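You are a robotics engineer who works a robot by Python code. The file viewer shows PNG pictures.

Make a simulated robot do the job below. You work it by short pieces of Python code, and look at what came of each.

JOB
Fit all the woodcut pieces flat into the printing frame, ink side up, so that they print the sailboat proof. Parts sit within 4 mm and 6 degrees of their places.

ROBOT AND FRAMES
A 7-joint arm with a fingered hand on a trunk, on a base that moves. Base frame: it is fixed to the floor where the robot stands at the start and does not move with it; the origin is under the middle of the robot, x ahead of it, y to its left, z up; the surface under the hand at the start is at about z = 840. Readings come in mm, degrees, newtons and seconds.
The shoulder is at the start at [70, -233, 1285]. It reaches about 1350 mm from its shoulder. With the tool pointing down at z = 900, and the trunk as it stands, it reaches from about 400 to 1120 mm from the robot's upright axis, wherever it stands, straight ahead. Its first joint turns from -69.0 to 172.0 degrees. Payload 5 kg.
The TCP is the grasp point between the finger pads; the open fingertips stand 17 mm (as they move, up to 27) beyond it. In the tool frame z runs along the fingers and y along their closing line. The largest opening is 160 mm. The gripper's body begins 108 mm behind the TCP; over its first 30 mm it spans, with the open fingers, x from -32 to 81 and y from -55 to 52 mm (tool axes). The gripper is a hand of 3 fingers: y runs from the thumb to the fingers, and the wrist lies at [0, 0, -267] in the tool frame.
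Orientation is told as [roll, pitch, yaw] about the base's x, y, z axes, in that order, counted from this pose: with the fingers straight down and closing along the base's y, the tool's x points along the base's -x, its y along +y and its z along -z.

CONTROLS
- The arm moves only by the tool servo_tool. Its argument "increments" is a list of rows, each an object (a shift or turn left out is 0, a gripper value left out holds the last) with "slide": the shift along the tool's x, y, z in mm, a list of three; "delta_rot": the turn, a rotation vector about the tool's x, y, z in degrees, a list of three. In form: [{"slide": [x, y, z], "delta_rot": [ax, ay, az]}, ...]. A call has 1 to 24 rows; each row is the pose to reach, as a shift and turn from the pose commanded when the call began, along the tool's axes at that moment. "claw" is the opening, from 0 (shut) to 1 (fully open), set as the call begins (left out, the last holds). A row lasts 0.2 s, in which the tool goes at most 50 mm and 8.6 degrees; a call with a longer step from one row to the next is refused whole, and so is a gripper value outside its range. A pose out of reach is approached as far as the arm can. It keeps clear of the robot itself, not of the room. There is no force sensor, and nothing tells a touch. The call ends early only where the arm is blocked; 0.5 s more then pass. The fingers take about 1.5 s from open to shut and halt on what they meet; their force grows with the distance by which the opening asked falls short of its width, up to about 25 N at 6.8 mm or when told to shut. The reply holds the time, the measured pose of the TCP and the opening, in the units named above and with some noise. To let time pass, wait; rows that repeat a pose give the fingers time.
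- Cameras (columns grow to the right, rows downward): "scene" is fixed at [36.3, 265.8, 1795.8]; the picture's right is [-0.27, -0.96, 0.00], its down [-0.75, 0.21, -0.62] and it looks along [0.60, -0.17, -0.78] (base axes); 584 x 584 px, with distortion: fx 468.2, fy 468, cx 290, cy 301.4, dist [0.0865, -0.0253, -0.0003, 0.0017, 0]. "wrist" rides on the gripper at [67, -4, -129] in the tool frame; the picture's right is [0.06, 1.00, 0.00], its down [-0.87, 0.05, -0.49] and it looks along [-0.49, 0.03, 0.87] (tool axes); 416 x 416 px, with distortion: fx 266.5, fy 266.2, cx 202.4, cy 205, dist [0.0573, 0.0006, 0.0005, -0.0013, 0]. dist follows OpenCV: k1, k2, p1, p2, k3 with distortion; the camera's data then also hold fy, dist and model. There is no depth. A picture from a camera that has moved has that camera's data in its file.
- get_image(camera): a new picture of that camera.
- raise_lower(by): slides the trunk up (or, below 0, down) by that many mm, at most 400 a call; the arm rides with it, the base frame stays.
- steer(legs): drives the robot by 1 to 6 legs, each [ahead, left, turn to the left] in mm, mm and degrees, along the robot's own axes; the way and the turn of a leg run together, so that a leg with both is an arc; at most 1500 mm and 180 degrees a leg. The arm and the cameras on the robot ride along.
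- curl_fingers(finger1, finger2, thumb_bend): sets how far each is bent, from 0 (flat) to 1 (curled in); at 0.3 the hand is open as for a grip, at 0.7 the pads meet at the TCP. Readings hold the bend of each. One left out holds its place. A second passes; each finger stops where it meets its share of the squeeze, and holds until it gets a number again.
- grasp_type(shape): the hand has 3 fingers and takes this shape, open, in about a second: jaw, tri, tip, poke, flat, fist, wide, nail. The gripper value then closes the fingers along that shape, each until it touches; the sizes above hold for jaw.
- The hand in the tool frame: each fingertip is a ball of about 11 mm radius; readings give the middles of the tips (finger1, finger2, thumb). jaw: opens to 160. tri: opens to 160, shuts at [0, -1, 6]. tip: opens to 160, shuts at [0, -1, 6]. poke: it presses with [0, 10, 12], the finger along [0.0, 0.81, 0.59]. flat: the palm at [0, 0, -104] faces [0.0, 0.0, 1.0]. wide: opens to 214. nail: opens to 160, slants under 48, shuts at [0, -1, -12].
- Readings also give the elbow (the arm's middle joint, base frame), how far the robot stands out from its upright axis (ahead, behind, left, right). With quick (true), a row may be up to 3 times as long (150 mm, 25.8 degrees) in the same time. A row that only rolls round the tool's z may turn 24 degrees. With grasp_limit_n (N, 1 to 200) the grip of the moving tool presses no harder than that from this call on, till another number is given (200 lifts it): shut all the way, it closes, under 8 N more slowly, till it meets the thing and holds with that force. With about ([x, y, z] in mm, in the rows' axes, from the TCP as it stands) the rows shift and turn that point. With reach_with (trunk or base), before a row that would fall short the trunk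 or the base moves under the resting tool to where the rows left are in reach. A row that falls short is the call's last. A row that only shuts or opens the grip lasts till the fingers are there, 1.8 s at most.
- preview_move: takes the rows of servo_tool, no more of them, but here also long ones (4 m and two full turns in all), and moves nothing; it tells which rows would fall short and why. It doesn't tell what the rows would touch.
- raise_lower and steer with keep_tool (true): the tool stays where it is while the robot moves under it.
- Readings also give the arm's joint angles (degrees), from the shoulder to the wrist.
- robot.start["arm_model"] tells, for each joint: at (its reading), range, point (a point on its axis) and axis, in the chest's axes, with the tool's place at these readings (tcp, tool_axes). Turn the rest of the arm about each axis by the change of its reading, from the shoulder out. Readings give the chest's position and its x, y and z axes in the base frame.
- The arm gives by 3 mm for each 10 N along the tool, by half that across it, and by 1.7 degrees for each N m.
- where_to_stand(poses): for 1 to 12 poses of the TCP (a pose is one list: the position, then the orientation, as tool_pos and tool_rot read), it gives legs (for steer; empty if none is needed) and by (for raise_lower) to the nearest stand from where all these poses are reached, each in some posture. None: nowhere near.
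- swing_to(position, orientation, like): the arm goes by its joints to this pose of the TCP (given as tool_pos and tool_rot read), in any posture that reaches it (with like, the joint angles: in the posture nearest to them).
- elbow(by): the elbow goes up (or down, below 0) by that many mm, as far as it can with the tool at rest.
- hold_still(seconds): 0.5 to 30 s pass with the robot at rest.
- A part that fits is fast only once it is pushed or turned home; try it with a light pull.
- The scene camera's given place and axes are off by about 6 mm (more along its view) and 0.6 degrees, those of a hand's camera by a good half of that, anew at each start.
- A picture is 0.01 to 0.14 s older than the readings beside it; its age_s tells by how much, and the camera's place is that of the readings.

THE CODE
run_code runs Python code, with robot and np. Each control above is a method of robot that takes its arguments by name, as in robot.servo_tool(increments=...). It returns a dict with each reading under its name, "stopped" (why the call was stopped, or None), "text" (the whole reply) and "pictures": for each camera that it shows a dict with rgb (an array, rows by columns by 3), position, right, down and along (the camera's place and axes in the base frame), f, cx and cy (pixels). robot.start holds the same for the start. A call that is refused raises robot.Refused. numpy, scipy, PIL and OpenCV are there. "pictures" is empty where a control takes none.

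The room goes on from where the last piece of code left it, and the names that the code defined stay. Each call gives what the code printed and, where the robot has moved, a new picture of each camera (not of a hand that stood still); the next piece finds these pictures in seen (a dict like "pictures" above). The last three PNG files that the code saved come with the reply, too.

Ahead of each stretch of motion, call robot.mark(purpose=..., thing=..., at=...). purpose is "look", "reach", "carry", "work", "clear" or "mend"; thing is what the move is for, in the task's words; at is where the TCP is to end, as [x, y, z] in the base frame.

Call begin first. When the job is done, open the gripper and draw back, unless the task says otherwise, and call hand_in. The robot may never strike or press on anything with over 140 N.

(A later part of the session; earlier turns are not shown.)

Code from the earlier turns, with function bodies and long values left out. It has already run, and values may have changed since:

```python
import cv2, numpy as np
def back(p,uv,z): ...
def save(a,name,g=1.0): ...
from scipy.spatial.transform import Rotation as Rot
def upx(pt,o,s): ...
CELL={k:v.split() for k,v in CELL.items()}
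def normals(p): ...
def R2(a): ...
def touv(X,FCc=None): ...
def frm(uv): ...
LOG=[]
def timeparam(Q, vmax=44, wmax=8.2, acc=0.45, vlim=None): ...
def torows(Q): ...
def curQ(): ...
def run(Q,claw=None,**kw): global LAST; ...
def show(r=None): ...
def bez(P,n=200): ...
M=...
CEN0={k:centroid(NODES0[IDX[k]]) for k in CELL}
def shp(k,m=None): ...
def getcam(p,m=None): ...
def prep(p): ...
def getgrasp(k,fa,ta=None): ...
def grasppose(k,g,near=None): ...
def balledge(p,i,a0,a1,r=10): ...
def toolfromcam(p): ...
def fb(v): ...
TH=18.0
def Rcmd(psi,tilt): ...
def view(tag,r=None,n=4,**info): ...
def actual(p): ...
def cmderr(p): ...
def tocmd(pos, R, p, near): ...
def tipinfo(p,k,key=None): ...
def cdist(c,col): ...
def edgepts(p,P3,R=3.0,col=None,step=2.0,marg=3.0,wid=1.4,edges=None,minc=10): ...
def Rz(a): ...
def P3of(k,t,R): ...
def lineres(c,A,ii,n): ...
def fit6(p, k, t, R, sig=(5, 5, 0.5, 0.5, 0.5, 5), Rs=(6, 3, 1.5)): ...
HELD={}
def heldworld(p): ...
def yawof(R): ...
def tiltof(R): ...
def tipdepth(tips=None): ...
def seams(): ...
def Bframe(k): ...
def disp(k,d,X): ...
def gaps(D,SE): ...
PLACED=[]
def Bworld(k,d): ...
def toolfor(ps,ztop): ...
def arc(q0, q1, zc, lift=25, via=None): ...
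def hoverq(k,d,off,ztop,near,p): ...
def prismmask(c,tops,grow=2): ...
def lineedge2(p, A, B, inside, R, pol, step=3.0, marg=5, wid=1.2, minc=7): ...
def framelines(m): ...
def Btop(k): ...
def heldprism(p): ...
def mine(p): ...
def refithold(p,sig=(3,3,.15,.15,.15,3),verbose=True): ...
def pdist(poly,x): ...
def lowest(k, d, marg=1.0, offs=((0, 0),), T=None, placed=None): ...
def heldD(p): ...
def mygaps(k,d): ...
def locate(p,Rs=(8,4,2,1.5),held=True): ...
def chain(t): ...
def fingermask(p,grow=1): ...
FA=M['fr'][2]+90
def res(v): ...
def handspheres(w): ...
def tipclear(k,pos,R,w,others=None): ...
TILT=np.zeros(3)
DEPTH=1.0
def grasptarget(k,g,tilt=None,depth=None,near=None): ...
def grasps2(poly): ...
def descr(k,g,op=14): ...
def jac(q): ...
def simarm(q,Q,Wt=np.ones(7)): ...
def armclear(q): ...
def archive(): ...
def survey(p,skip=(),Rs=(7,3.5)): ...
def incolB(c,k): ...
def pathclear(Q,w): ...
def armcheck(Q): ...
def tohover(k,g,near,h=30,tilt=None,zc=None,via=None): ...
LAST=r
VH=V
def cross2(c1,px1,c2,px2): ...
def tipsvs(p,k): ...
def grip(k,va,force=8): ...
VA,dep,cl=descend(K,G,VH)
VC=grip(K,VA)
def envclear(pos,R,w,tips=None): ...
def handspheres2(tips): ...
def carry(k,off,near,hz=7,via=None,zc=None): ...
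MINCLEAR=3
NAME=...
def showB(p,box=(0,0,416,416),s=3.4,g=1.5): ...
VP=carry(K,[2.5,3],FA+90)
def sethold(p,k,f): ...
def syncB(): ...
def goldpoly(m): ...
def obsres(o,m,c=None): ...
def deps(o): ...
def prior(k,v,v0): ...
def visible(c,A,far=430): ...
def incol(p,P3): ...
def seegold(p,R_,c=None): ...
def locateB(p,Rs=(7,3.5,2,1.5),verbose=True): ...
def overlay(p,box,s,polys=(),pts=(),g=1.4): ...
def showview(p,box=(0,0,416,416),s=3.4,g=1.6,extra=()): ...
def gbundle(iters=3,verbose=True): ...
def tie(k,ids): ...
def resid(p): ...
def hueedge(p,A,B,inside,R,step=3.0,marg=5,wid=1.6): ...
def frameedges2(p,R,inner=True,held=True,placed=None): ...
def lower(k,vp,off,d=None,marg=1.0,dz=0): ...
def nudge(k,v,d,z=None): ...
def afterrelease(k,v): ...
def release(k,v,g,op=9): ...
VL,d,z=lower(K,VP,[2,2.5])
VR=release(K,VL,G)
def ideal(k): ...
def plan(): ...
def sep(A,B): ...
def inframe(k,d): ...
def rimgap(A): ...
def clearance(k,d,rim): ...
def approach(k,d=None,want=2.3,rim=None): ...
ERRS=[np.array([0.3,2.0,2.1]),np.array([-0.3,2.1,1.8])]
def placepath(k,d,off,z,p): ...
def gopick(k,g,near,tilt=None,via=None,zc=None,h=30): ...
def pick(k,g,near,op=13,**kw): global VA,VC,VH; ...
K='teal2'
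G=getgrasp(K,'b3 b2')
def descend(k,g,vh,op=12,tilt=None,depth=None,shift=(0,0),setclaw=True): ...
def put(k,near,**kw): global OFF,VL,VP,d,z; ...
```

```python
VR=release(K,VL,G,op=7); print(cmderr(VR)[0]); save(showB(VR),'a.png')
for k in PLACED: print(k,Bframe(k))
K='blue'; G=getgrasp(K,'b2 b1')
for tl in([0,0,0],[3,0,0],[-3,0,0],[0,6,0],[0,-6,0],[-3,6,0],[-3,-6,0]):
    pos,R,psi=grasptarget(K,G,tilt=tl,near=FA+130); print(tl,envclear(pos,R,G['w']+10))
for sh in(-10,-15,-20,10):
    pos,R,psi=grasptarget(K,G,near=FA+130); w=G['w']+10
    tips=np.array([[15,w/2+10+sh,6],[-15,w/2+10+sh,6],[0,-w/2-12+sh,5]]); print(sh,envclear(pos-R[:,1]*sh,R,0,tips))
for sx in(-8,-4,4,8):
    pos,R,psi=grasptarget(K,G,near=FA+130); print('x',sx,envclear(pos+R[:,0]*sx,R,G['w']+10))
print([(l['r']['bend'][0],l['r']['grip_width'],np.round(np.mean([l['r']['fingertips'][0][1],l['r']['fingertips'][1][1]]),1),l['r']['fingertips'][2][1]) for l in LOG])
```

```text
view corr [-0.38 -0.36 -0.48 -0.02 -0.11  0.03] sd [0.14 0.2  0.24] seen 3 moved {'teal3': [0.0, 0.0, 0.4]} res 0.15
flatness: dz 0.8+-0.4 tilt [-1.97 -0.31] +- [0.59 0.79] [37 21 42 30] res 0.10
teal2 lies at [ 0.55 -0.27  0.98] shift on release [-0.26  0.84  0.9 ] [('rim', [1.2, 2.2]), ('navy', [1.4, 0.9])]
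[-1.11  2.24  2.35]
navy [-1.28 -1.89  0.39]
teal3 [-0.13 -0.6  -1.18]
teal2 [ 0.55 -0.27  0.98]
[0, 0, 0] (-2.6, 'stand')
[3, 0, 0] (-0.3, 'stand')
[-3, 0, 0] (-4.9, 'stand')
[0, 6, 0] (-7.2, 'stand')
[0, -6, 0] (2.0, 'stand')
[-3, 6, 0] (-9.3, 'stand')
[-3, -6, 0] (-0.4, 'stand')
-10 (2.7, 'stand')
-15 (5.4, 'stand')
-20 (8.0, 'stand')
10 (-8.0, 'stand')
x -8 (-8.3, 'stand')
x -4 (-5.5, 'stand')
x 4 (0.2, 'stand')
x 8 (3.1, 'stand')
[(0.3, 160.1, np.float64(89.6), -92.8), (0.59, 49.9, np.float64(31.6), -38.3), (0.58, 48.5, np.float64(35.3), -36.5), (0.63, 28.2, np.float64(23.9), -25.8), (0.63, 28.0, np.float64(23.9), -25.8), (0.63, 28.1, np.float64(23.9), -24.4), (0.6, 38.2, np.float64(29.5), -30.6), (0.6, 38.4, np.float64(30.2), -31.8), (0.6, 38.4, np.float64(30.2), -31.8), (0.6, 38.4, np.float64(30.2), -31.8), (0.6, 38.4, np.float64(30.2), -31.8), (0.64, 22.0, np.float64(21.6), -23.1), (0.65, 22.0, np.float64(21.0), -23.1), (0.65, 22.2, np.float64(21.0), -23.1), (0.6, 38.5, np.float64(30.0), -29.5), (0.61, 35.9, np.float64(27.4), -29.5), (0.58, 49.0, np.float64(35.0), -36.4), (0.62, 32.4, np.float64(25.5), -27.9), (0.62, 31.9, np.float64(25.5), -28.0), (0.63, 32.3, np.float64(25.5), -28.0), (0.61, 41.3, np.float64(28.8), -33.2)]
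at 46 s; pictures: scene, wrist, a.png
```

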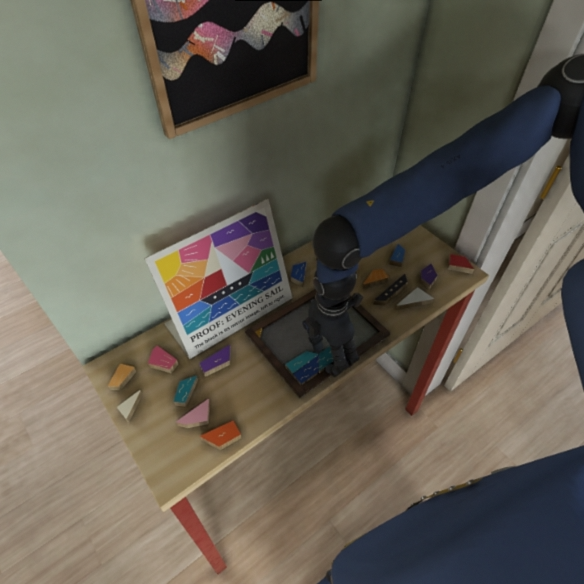

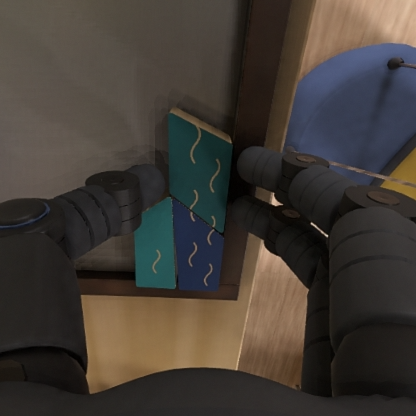

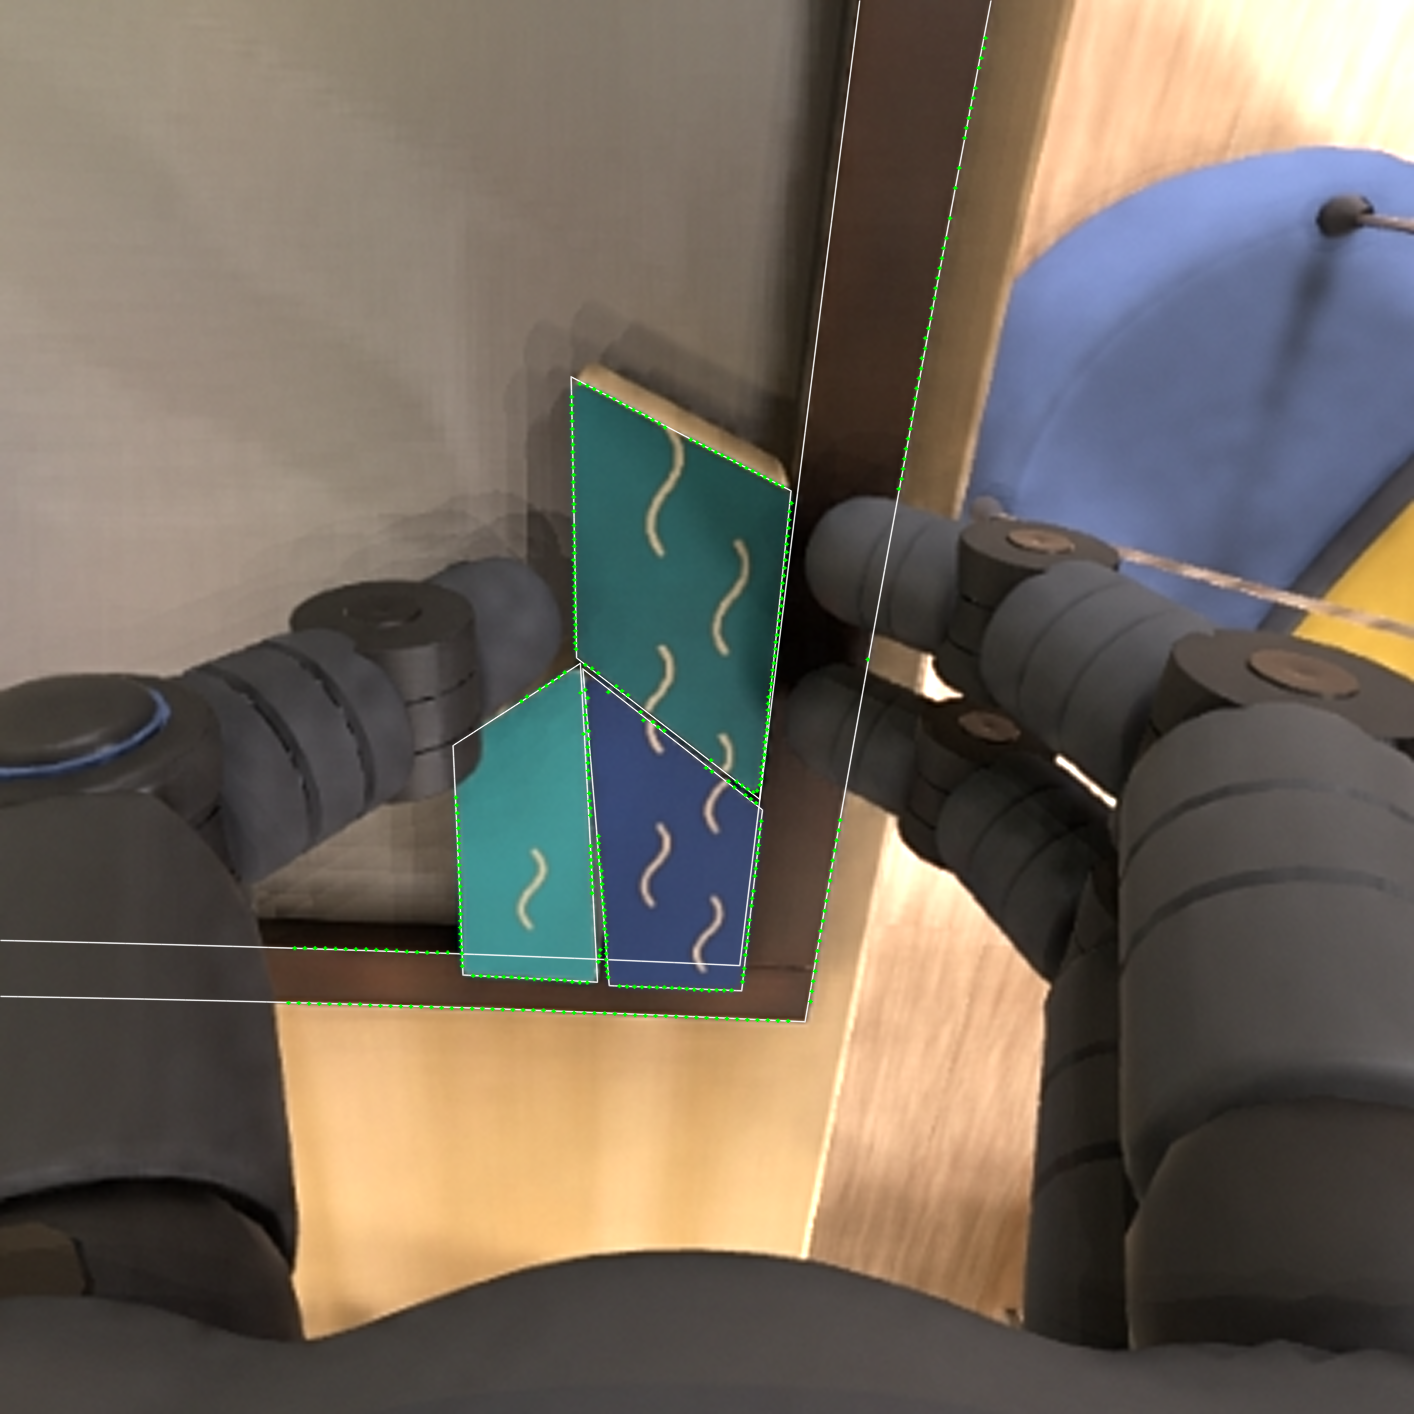

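```python
def placepath(k,d,off,z,p):
    q0=curQ(); e=cmderr(p)[0]; fix=np.r_[(e-np.mean(ERRS[-8:],0))*[.8,.8,.8],0,0,0,0]
    qa,_=hoverq(k,d,off,z,q0[3],p); qb,pos=hoverq(k,d,[0,0],z,q0[3],p); qa=qa+fix; qb=qb+fix
    qu=qa.copy(); qu[2]=q0[2]-0.2*(q0[2]-qa[2])
    A=timeparam(bez([q0,qu,qu,qa]),vmax=7,acc=.6); n=max(2,int(np.ceil(np.linalg.norm(off)/2.2)))
    s=np.linspace(0,1,n+1)[1:]; s=1-(1-s)**1.4
    return np.r_[A,qa+s[:,None]*(qb-qa)],pos
def grasptarget(k,g,tilt=None,depth=None,near=None):
    tilt=TILT if tilt is None else np.array(tilt,float); depth=DEPTH if depth is None else depth
    c,psi=grasppose(k,g,near); R=Rcmd(psi,tilt)
    return np.r_[c,M['zt'][0]-depth]-R@np.array([0,-1.0+g.get('sh',0),5.6]),R,psi
def bends(g,op):
    w=g['w']+op; sh=g.get('sh',0)-1; yf=sh+w/2+10.3; yt=sh-w/2-11.7
    return np.interp(-yf,[-90,-35.2,-24,-11,10],[.3,.58,.632,.7,.81]),np.interp(yt,[-92.5,-36.6,-26,-12,9],[.3,.58,.63,.7,.805]),np.array([[15,yf,6],[-15,yf,6],[0,yt,5]])
def curl(bf,bt):
    global LAST
    r=robot.curl_fingers(finger1=float(bf),finger2=float(bf),thumb_bend=float(bt)); LAST=r
    LOG.append(dict(cmd=curQ(),r={k:v for k,v in r.items() if k!='pictures'})); print('bend',r['bend'],'tips',r['fingertips'],r['stopped']); return r
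def gopick(k,g,near,tilt=None,via=None,zc=None,h=30,op=12):
    Q,pos=tohover(k,g,near,tilt=tilt,via=via,zc=zc,h=h); tp=np.array(LAST['fingertips'])
    pc=min(envclear(q[:3],Rcmd(q[3],q[4:]),0,tp) for q in Q); print(len(Q),'rows; clear',pc,'phi %.0f'%(Q[-1,3]-FA)); assert pc[0]>MINCLEAR
    if len(Q)<=24:
        tx=robot.preview_move(increments=torows(Q))['text']; assert tx.startswith('every row'),tx
    robot.mark(purpose='reach',thing=NAME[k],at=pos.tolist())
    r=run(Q); show()
    if g.get('sh'):
        bf,bt,tips=bends(g,op); print('want tips',tips[[0,2],1]); curl(bf,bt)
    V=view('hover pick '+k); ks=survey(V); print(ks,M['V_%d'%V['id']],cmderr(V)[0]); assert k in ks
    return V
K='blue'; G=getgrasp(K,'b2 b1'); G['sh']=-15; G['c']=G['c']+4*np.array([-G['y'][1],G['y'][0]])
pos,R,psi=grasptarget(K,G,near=FA+130); print(bends(G,11),envclear(pos,R,0,bends(G,11)[2]))
via=R2(FA-90)@np.array([35,-20.])
Q,_=tohover(K,G,FA+130,via=via); print(pathclear(Q,41))
VH=gopick(K,G,FA+130,via=via,op=11); save(showview(VH),'a.png')
```

```text
(np.float64(0.6671879017414513), np.float64(0.5095096186306647), array([[ 15.  ,  17.27,   6.  ],
       [-15.  ,  17.27,   6.  ],
       [  0.  , -50.67,   5.  ]])) (8.0, 'stand')
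(12.9, 'stand')
9 rows; clear (12.5, 'stand') phi 135
t 48.4 pos [833.4, 24.8, 893.8] err [-2.25  2.38  2.99] [-0.01  0.22 -0.03] w 42.0 tips [[14.7, 32.2, 5.7], [-14.7, 31.5, 6.5], [-0.4, -33.2, 4.8]] 
  q [105.5, 11.3, -119.3, 85.7, -65.0, 16.9, -82.4] elbow uv [ 321.02 -156.49] 1416.8 chest [6.9, -2.1, 1282.5]
want tips [ 17.27 -50.67]
bend [0.66, 0.66, 0.51] tips [[15.2, 18.2, 6.8], [-14.9, 18.8, 6.6], [0.6, -49.7, 6.1]] None
['yellow', 'green', 'blue'] [-0.92  0.07 -0.93 -0.    0.05 -0.02] [-1.56  3.15  1.9 ]
at 50 s; pictures: scene, wrist, a.png
```

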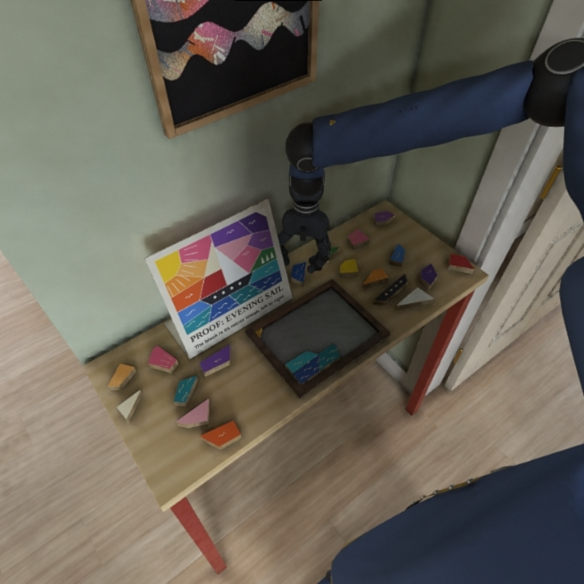

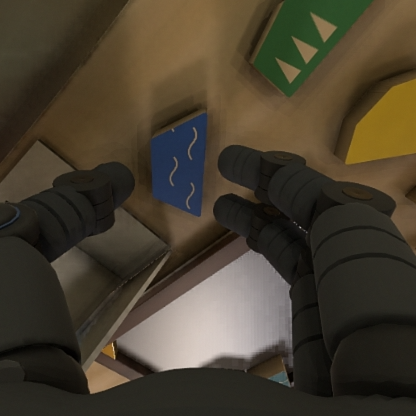

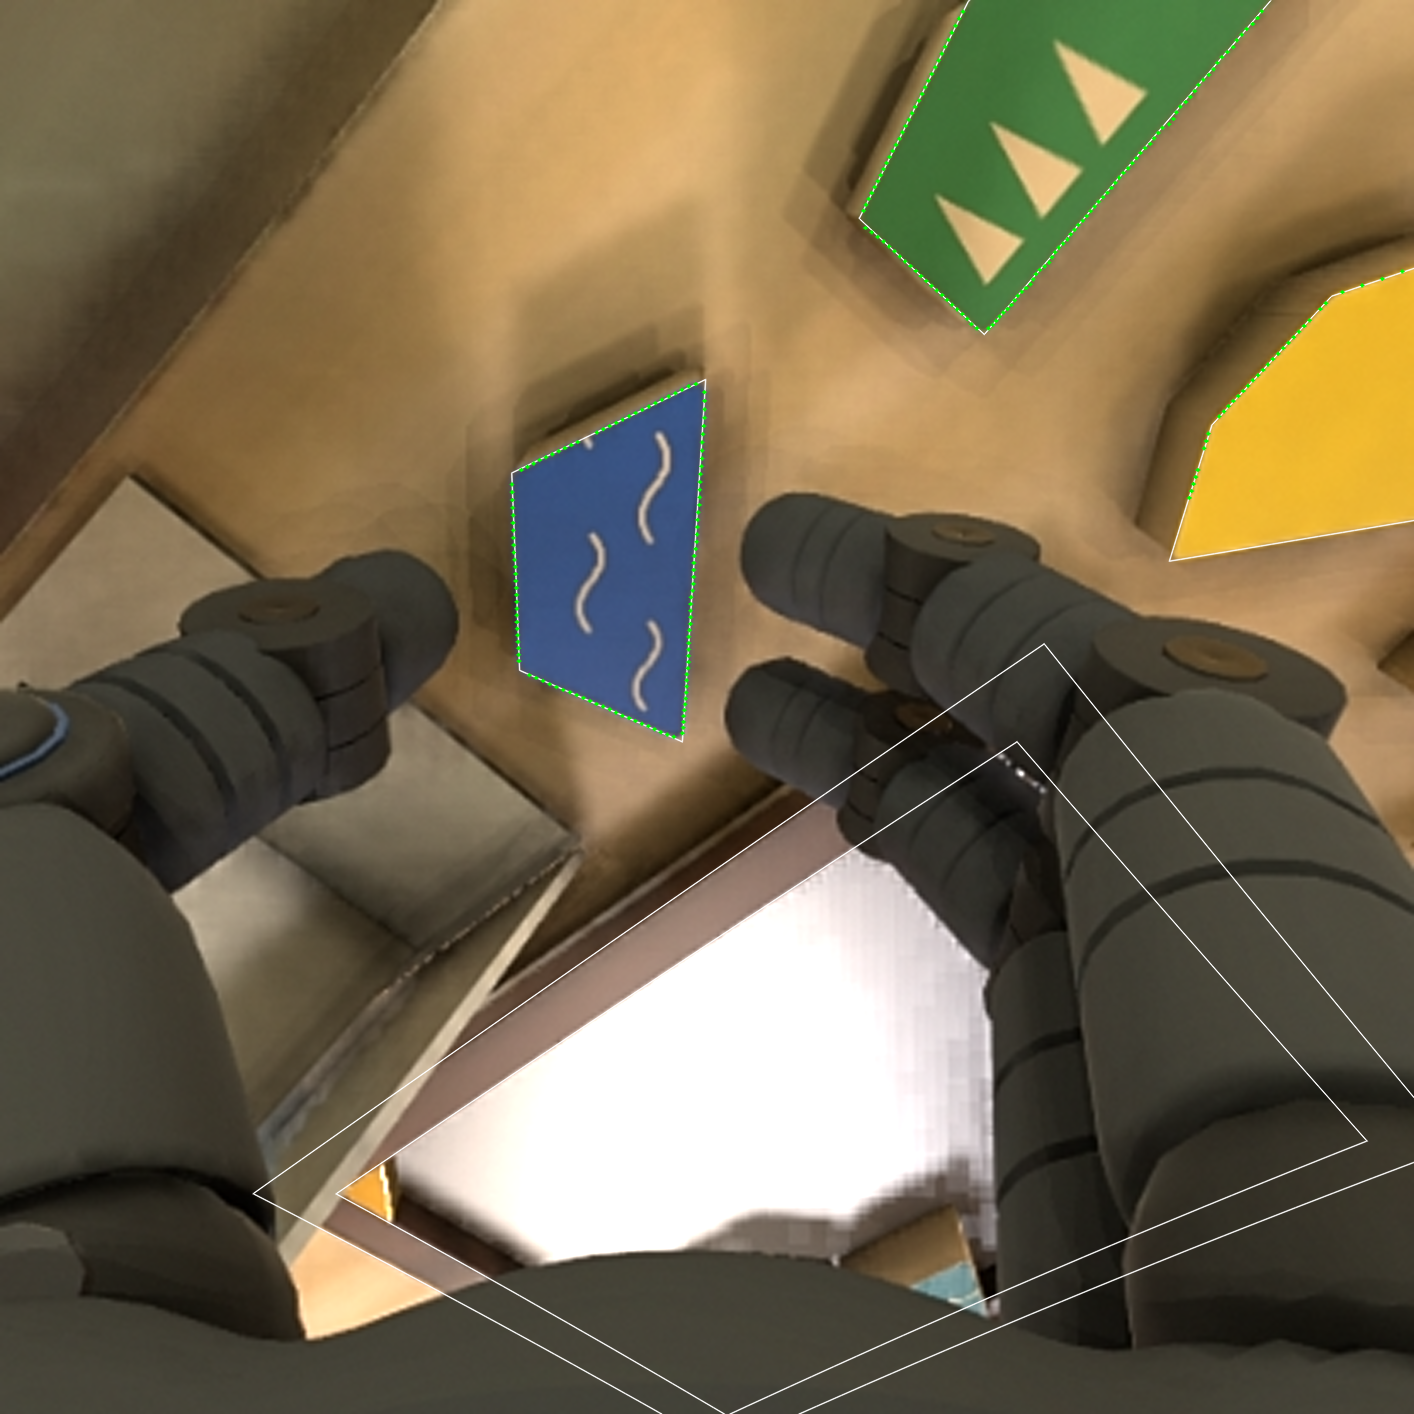

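```python
c=getcam(VH); print('stand plate',touv(back(c,upx([(130,477),(582,845)],(0,0),3.4),M['zt'][0]-TH+2)),'rib foot',touv(back(c,upx([(268,842),(420,950)],(0,0),3.4),M['zt'][0]-TH+3)))
def descend(k,g,vh,op=12,tilt=None,depth=None,shift=(0,0),setclaw=True):
    pos,R,psi=grasptarget(k,g,tilt=tilt,depth=depth); pos=pos+R@np.r_[shift,0]; q1=tocmd(pos,R,vh,psi); q0=curQ()
    e=cmderr(vh)[0]; q1[:3]+=(e-[-0.5,2.0,1.3])*[.5,.5,.6]
    qm=q1.copy(); qm[2]+=0.75*(q0[2]-q1[2])
    if g.get('sh'): setclaw=False; print('clear',envclear(pos,R,0,np.array(LAST['fingertips'])))
    else: print('clear',envclear(pos,R,g['w']+op),tipclear(k,pos,R,g['w']+op))
    Q=timeparam(bez([q0,qm,qm,qm,q1]),vmax=13,acc=.6)
    want=g['w']+op+1.0; sym=abs(LAST['bend'][0]-LAST['bend'][2])<0.035
    r=run(Q,claw=want/160 if setclaw and (abs(want-1-LAST['grip_width'])>3.0 or not sym) else None)
    V=view('at '+k); M['V_%d'%V['id']][:]=M['V_%d'%vh['id']]; survey(V,Rs=(6,3))
    dep,cl=tipsvs(V,k); print('t',r['t'],'w',r['grip_width'],'err',R.T@(actual(V)[0]-pos),'depth',dep,'side gaps',cl,'cmd err',cmderr(V)[0])
    return V,dep,cl
def grip(k,va,force=8,g=None):
    if g is not None and g.get('sh'):
        bf,bt,_=bends(g,-22); r=curl(bf,bt)
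    else: r=run(curQ()[None],claw=0,grasp_limit_n=force)
    V=view('closed '+k); M['V_%d'%V['id']][:]=M['V_%d'%va['id']]
    ks=survey(V,skip=(k,),Rs=(3,))
    ps=M['T_'+k]; f=fit6(V,k,np.r_[ps[:2],M['zt'][0]],Rz(ps[2]),sig=(6,6,.35,.4,.4,8),Rs=(9,5,2.5,1.5))
    sethold(V,k,f)
    print('w',r['grip_width'],'piece moved',f['v'],'cnt',f['cnt'],'res %.2f'%f['res'],'tips in piece',tipdepth().round(1).tolist(),ks)
    return V
VA,dep,cl=descend(K,G,VH)
assert dep.min()>-1.0 and dep.max()<5.5 and cl.min()>0.5
VC=grip(K,VA,g=G); print(LAST['text']); save(showview(VC,extra=[P3of(K,*heldworld(VC))]),'a.png')
```

```text
stand plate [[ 19.38 255.81]
 [ 19.16 128.81]] rib foot [[-37.46 182.92]
 [-38.4  133.28]]
clear (8.4, 'stand')
t 51.5 w 55.2 err [0.04 0.74 0.35] depth [1.67 1.78 1.01] side gaps [7.11 7.83 3.79] cmd err [-1.28  1.88  1.19]
bend [0.71, 0.71, 0.55] tips [[15.6, 10.7, 2.2], [-15.2, 9.7, 3.4], [0.3, -43.1, 6.4]] None
w 41.0 piece moved [-0.46  0.01  0.06 -0.22  0.57  0.01] cnt [15 26 28 31] res 0.12 tips in piece [[20.5, -25.4, -1.6], [-10.3, -24.5, -2.0], [5.0, 28.3, -0.6]] ['yellow', 'green']
t: 52.6
tool_pos: [837.1, 25.0, 862.9]
tool_rot: [-0.1, 0.3, 157.2]
grip_width: 41.0
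shape: fingers
bend: [0.71, 0.71, 0.55]
fingertips: [[15.6, 10.7, 2.2], [-15.2, 9.7, 3.4], [0.3, -43.1, 6.4]]
joint angles: [103.6, 11.0, -120.1, 85.0, -63.6, 15.0, -83.0]
elbow: [614.3, -307.5, 1398.0]
trunk travel left (down, up): [-675.0, 265.0]
robot x, y, heading: [0.1, -2.7, -0.0]
stands out: [923.0, 280.0, 280.0, 405.0]
chest position: [6.8, -2.0, 1282.5]
chest axes: [[1.0, 0.0, -0.0054], [0.0, 1.0, 0.002], [0.0054, -0.002, 1.0]]
at 53 s; pictures: scene, wrist, a.png
```

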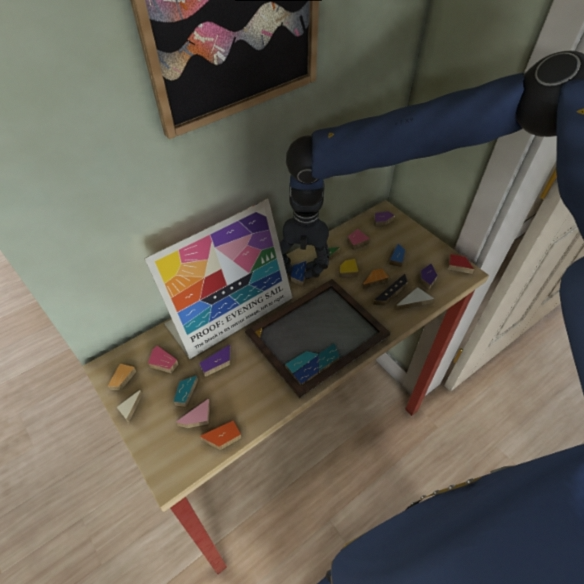

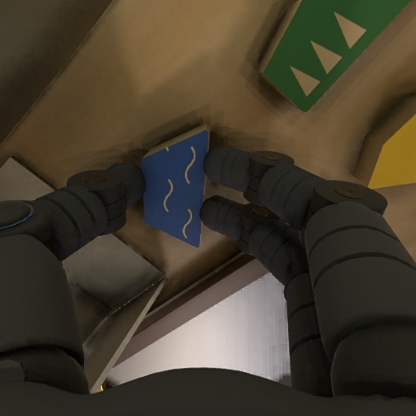

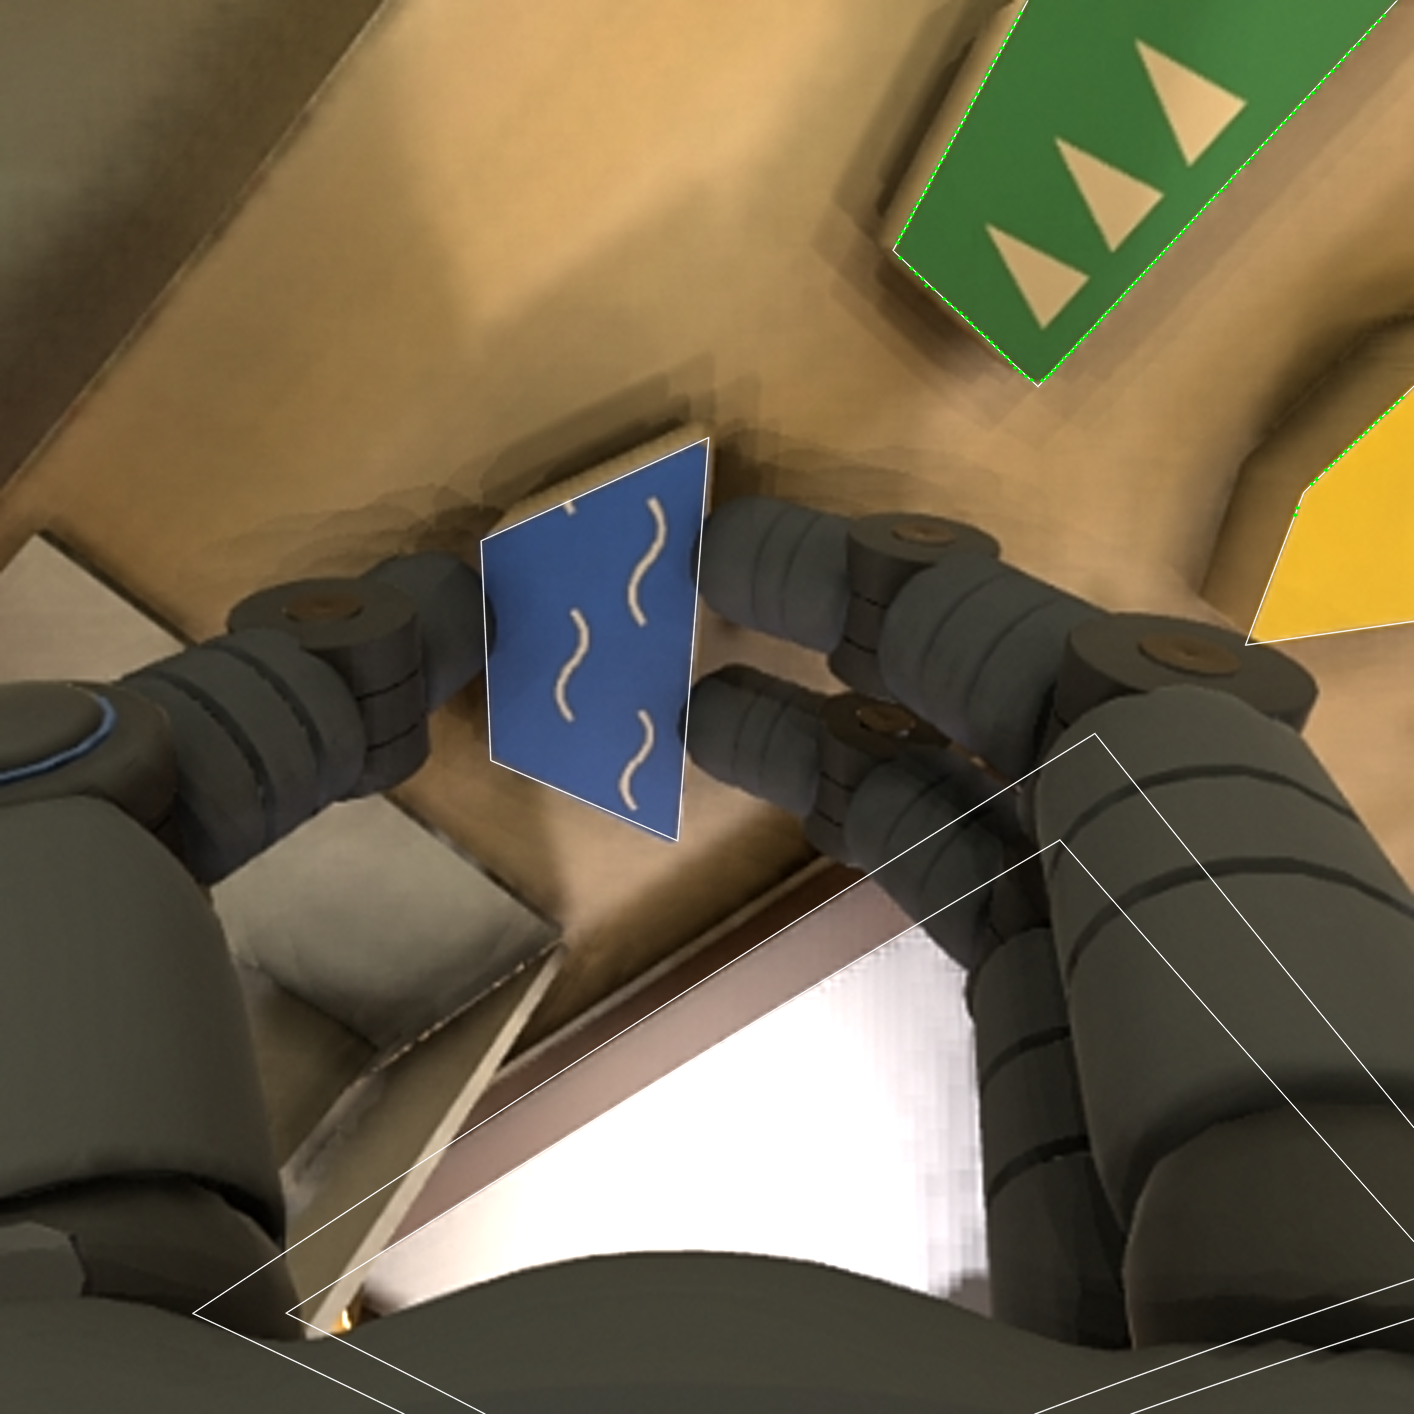

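```python
HELD['tips'][:,2]=[3.3,3.3,5.5]; print(tipdepth())
OFF=approach(K); VP=carry(K,OFF,FA+90,via=R2(FA-90)@np.array([30,-15.])); save(showB(VP),'a.png')
t,R=heldworld(VP); f=fit6(VP,K,t,R,sig=(3,3,3,4,4,3),Rs=(3,2,1.5)); print(f['v'],f['sd'],f['res'])
```

```text
[[ 20.51 -25.4    1.11]
 [-10.29 -24.53   0.72]
 [  5.    28.35  -0.91]]
approach offset [3.76 1.37] clearance 2.4 with rim
9 rows; clear (18.5, 'stand') phi 90.38753086058958
t 55.0 pos [571.2, -21.4, 892.8] err [-2.83  0.84  1.4 ] [0.   0.11 0.12] w 40.9 tips [[15.6, 10.7, 2.2], [-15.2, 9.7, 3.4], [0.3, -43.1, 6.4]] 
  q [105.0, 21.8, -112.1, 124.7, -69.7, 1.8, -11.8] elbow uv [ 406.02 -219.6 ] 1406.4 chest [6.5, -3.5, 1283.5]
in hand: change [-0.04 -0.05 -0.07  0.03  0.09 -0.06] cnt [16 25 28 30] res 0.16
view corr [-0.79 -0.2  -0.63 -0.05 -0.05 -0.02] sd [0.22 0.39 0.44] seen 3 moved {'teal2': [0.2, -0.4, 0.1]} res 0.14
held (array([ 1.13, -1.8 , -0.08]), np.float64(24.134360228982246), np.float64(0.4370868187476369)) cmd err [-2.7   3.15  0.85]
[ 0.08  0.03  0.23 -1.17  3.19  0.06] [0.07 0.18 0.52 0.7  0.58 0.12] 0.11000594195280208
at 55 s; pictures: scene, wrist, a.png
```

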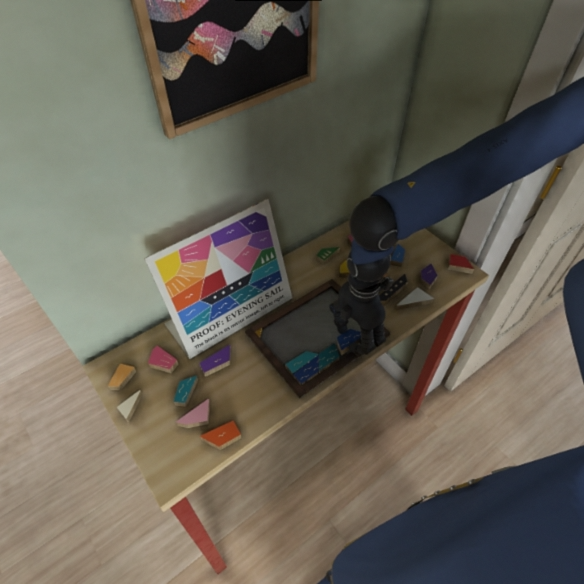

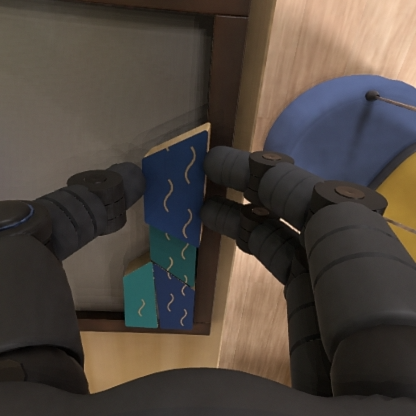

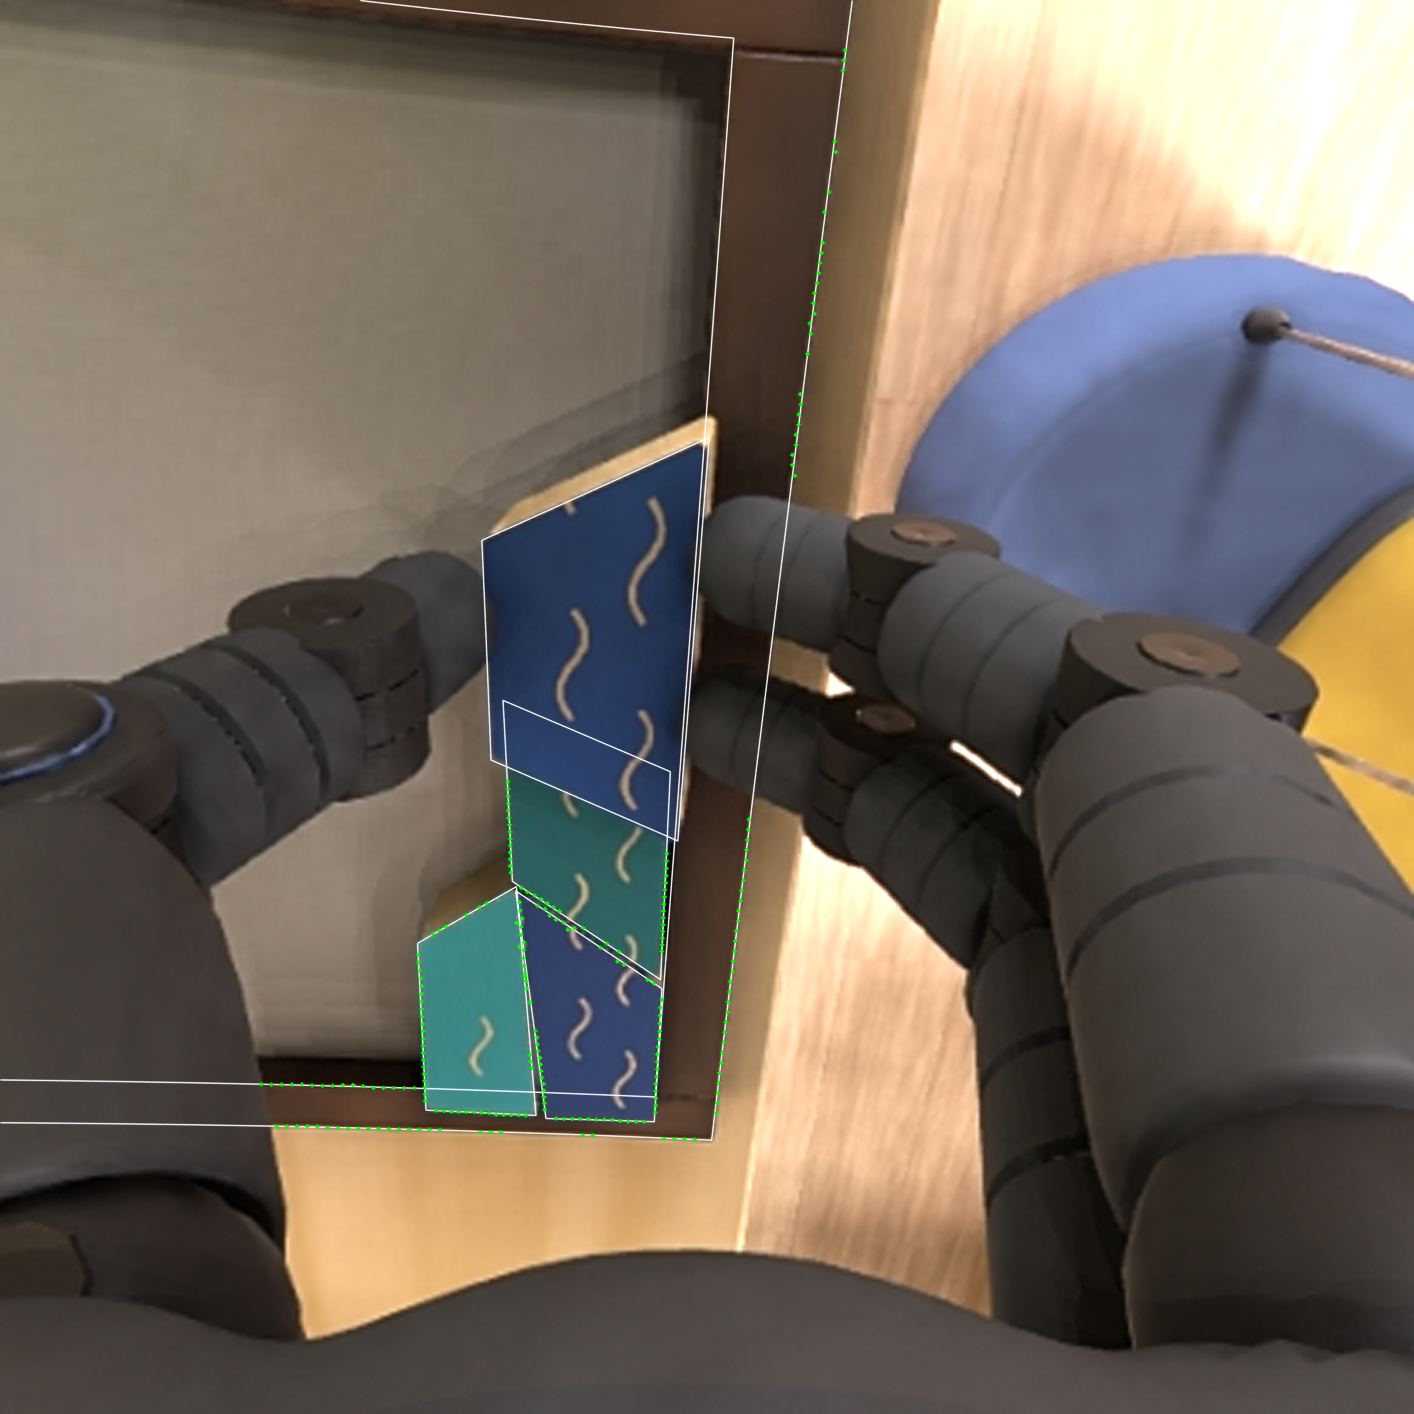

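```python
A=P3of(K,f['t'],f['R']); save(overlay(getcam(VP),(130,110,230,260),9,[A-f['R'][:,2]*TH],g=1.8),'a.png')
A_,B_=framelines(M)
save(overlay(getcam(VP),(100,0,270,45),9,[A_[:4],A_[:4]-[0,0,10]],g=2.5),'b.png')
save(overlay(getcam(VP),(100,0,270,45),9,g=2.5),'c.png')
print(touv(getcam(VP)['position']))
```

```text
[100.13 -84.82]
at 55 s; pictures: a.png, b.png, c.png
```

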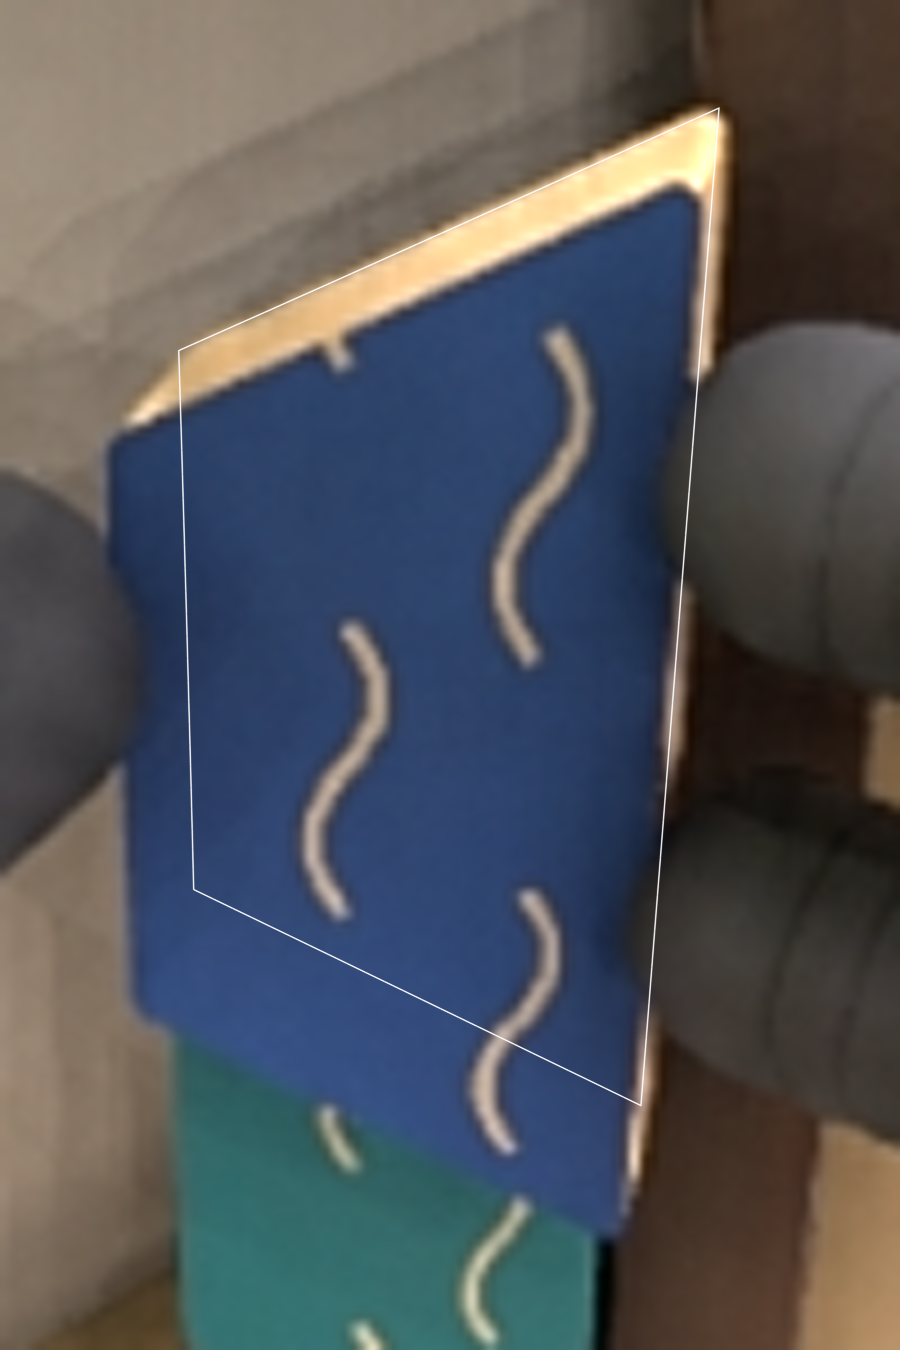

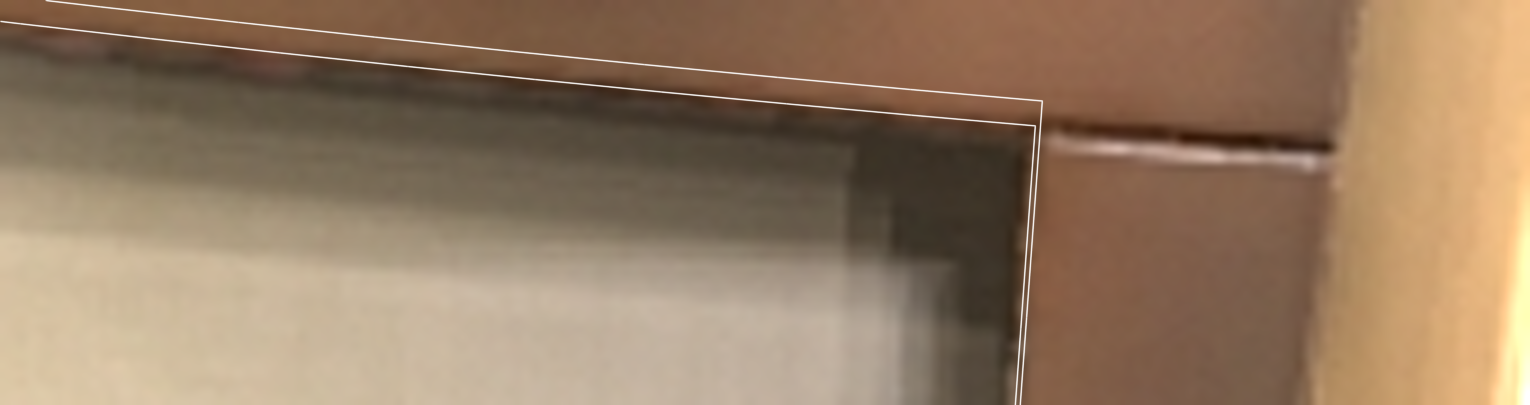

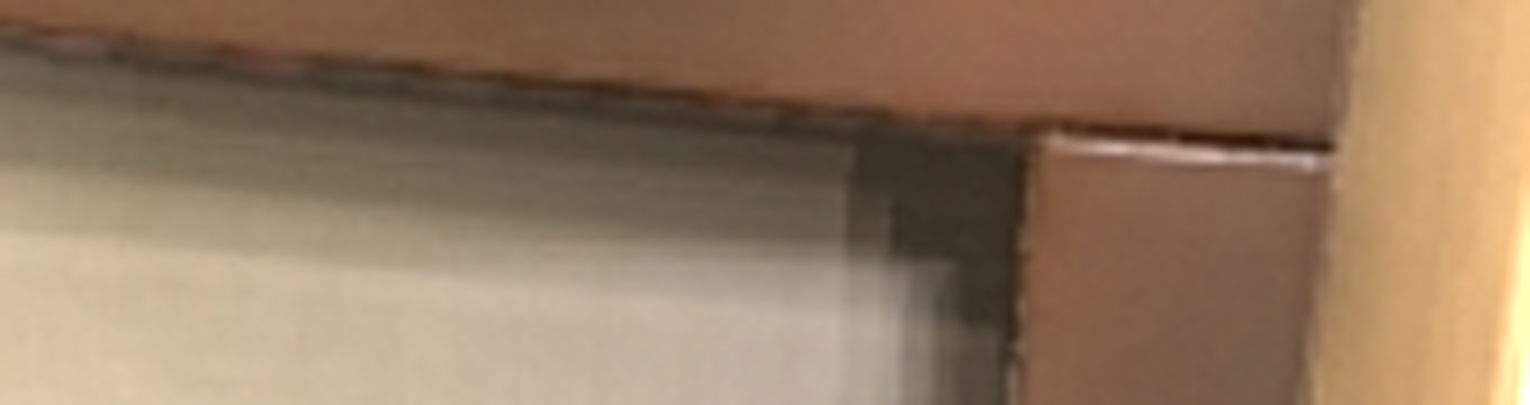

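```python
def frameedges2(p,R,inner=True,held=True,placed=None):
    c=getcam(p); tops=[(Btop(k),np.array([0,0,TH])) for k in (PLACED if placed is None else placed)]+([heldprism(p)] if HELD and held else [])
    c['mask']=p['mask']|prismmask(c,tops)
    A,B=framelines(M); N=normals(A[:4,:2]); E=[]
    for i in range(4):
        out=(c['position'][:2]-A[4+i,:2])@N[i]
        if out<3:
            for uv in lineedge2(c,A[4+i],B[4+i],np.r_[-N[i],0],R,1,minc=20): E.append((4+i,*uv))
        a,b=A[i],B[i]
        if i==0: a=a+(b-a)*0.1
        if i==3: b=b+(a-b)*0.13
        o2=(c['position'][:2]-a[:2])@N[i]
        if o2<-28 and inner:
            for uv in lineedge2(c,a,b,np.r_[N[i],0],R,-1): E.append((i,*uv))
        if o2>-28:
            for uv in hueedge(c,a,b,np.r_[N[i],0],float(np.clip(R,2.5,5))): E.append((i,*uv))
    return E
t,R=heldworld(VP); ax=f['v'][3:5]/np.linalg.norm(f['v'][3:5])
Rr=Rot.from_rotvec(np.radians(np.r_[ax*4.5,0])).as_matrix()@R
f2=fit6(VP,K,t+[0,0,0.8],Rr,sig=(3,3,.4,.1,.1,3),Rs=(3,2,1.5)); print(f2['v'],f2['res']); sethold(VP,K,f2); print(tipdepth())
locateB(VP,(5,3,2,1.5)); print(resid(VP))
gbundle(4); locateB(VP,(2,1.5)); refithold(VP); print(resid(VP),heldD(VP),cmderr(VP))
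for k in PLACED: print(k,Bframe(k),mygaps(k,Bframe(k)))
save(showB(VP),'a.png')
```

```text
[ 0.12 -0.06 -0.3  -0.03 -0.03  0.08] 0.1447148205653312
[[ 20.39 -25.43  -1.23]
 [-10.41 -24.52  -1.68]
 [  4.9   28.31   1.02]]
view corr [-0.47 -1.27  0.54 -0.14 -0.11 -0.03] sd [0.08 0.08 0.17] seen 3 moved {} res 0.18
{'B_navy@24': {0: -0.18, 1: -0.08, 2: 0.07, 3: -0.03}, 'B_teal3@24': {0: 0.2, 1: 0.08, 2: -0.35, 3: 0.38}, 'B_teal2@24': {0: 0.23, 1: -0.25, 2: 0.18}, 'fr': {1: 0.1, 2: 0.14, 3: 0.06, 6: -0.38, 7: -0.08}, 'B_navy': {0: -0.15, 1: -0.05, 2: -0.02, 3: -0.01}, 'B_teal3': {0: -0.11, 1: 0.08, 2: -0.16, 3: 0.16}, 'B_teal2': {0: 0.17, 1: 0.01, 2: 0.08}}
median res 0.091
he [ 0.65  2.77 -4.52 -0.06  0.09 -0.01] +- [0.29 0.29 0.3  0.04 0.06 0.06]
sc [-0.94  2.64 -3.73  0.46  0.33  0.63] +- [2.46 2.91 2.9  0.14 0.17 0.09]
fr [639.96  47.98 -67.79] +- [0.28 0.29 0.07]
fd [241.88 181.63  17.22 855.53] +- [0.45 0.38 0.06 0.5 ]
zt [858.2] +- [0.44]
zb [864.05] +- [0.51]
d [0.33] +- [0.11]
layout [239.44 179.41]
view corr [-0.39 -0.96  0.22  0.   -0.09 -0.08] sd [0.07 0.07 0.13] seen 3 moved {} res 0.13
in hand: change [ 0.43  0.29 -0.15 -0.12 -0.02  0.02] cnt [15 25 30 30] res 0.09
{'B_navy@24': {0: -0.17, 1: -0.04, 2: -0.04, 3: -0.03}, 'B_teal3@24': {0: -0.1, 1: 0.06, 2: -0.21, 3: 0.06}, 'B_teal2@24': {0: 0.06, 1: 0.0, 2: 0.04}, 'fr': {1: -0.01, 2: 0.13, 3: 0.05, 6: -0.13, 7: -0.04}, 'B_navy': {0: -0.16, 1: -0.04, 2: -0.04, 3: -0.04}, 'B_teal3': {0: -0.08, 1: 0.07, 2: -0.22, 3: 0.07}, 'B_teal2': {0: 0.04, 1: 0.03, 2: 0.04}} (array([ 2.31, -1.25, -0.03]), np.float64(24.911298193719063), np.float64(4.889721223745907)) (array([-2.3 ,  2.39,  1.7 ]), array([-0.18,  0.19, -0.08]))
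navy [-0.46 -0.98  0.65] [('teal3', [-0.1, 2.8]), ('rim', [1.0, 1.3]), ('rim', [0.1, 0.6]), ('teal2', [2.1, 2.0])]
teal3 [ 0.74 -0.02 -1.48] [('navy', [-0.1, 2.8]), ('rim', [2.6, 1.9])]
teal2 [1.86 0.37 0.8 ] [('rim', [1.2, 2.1]), ('navy', [2.1, 2.0])]
at 55 s; pictures: a.png
```

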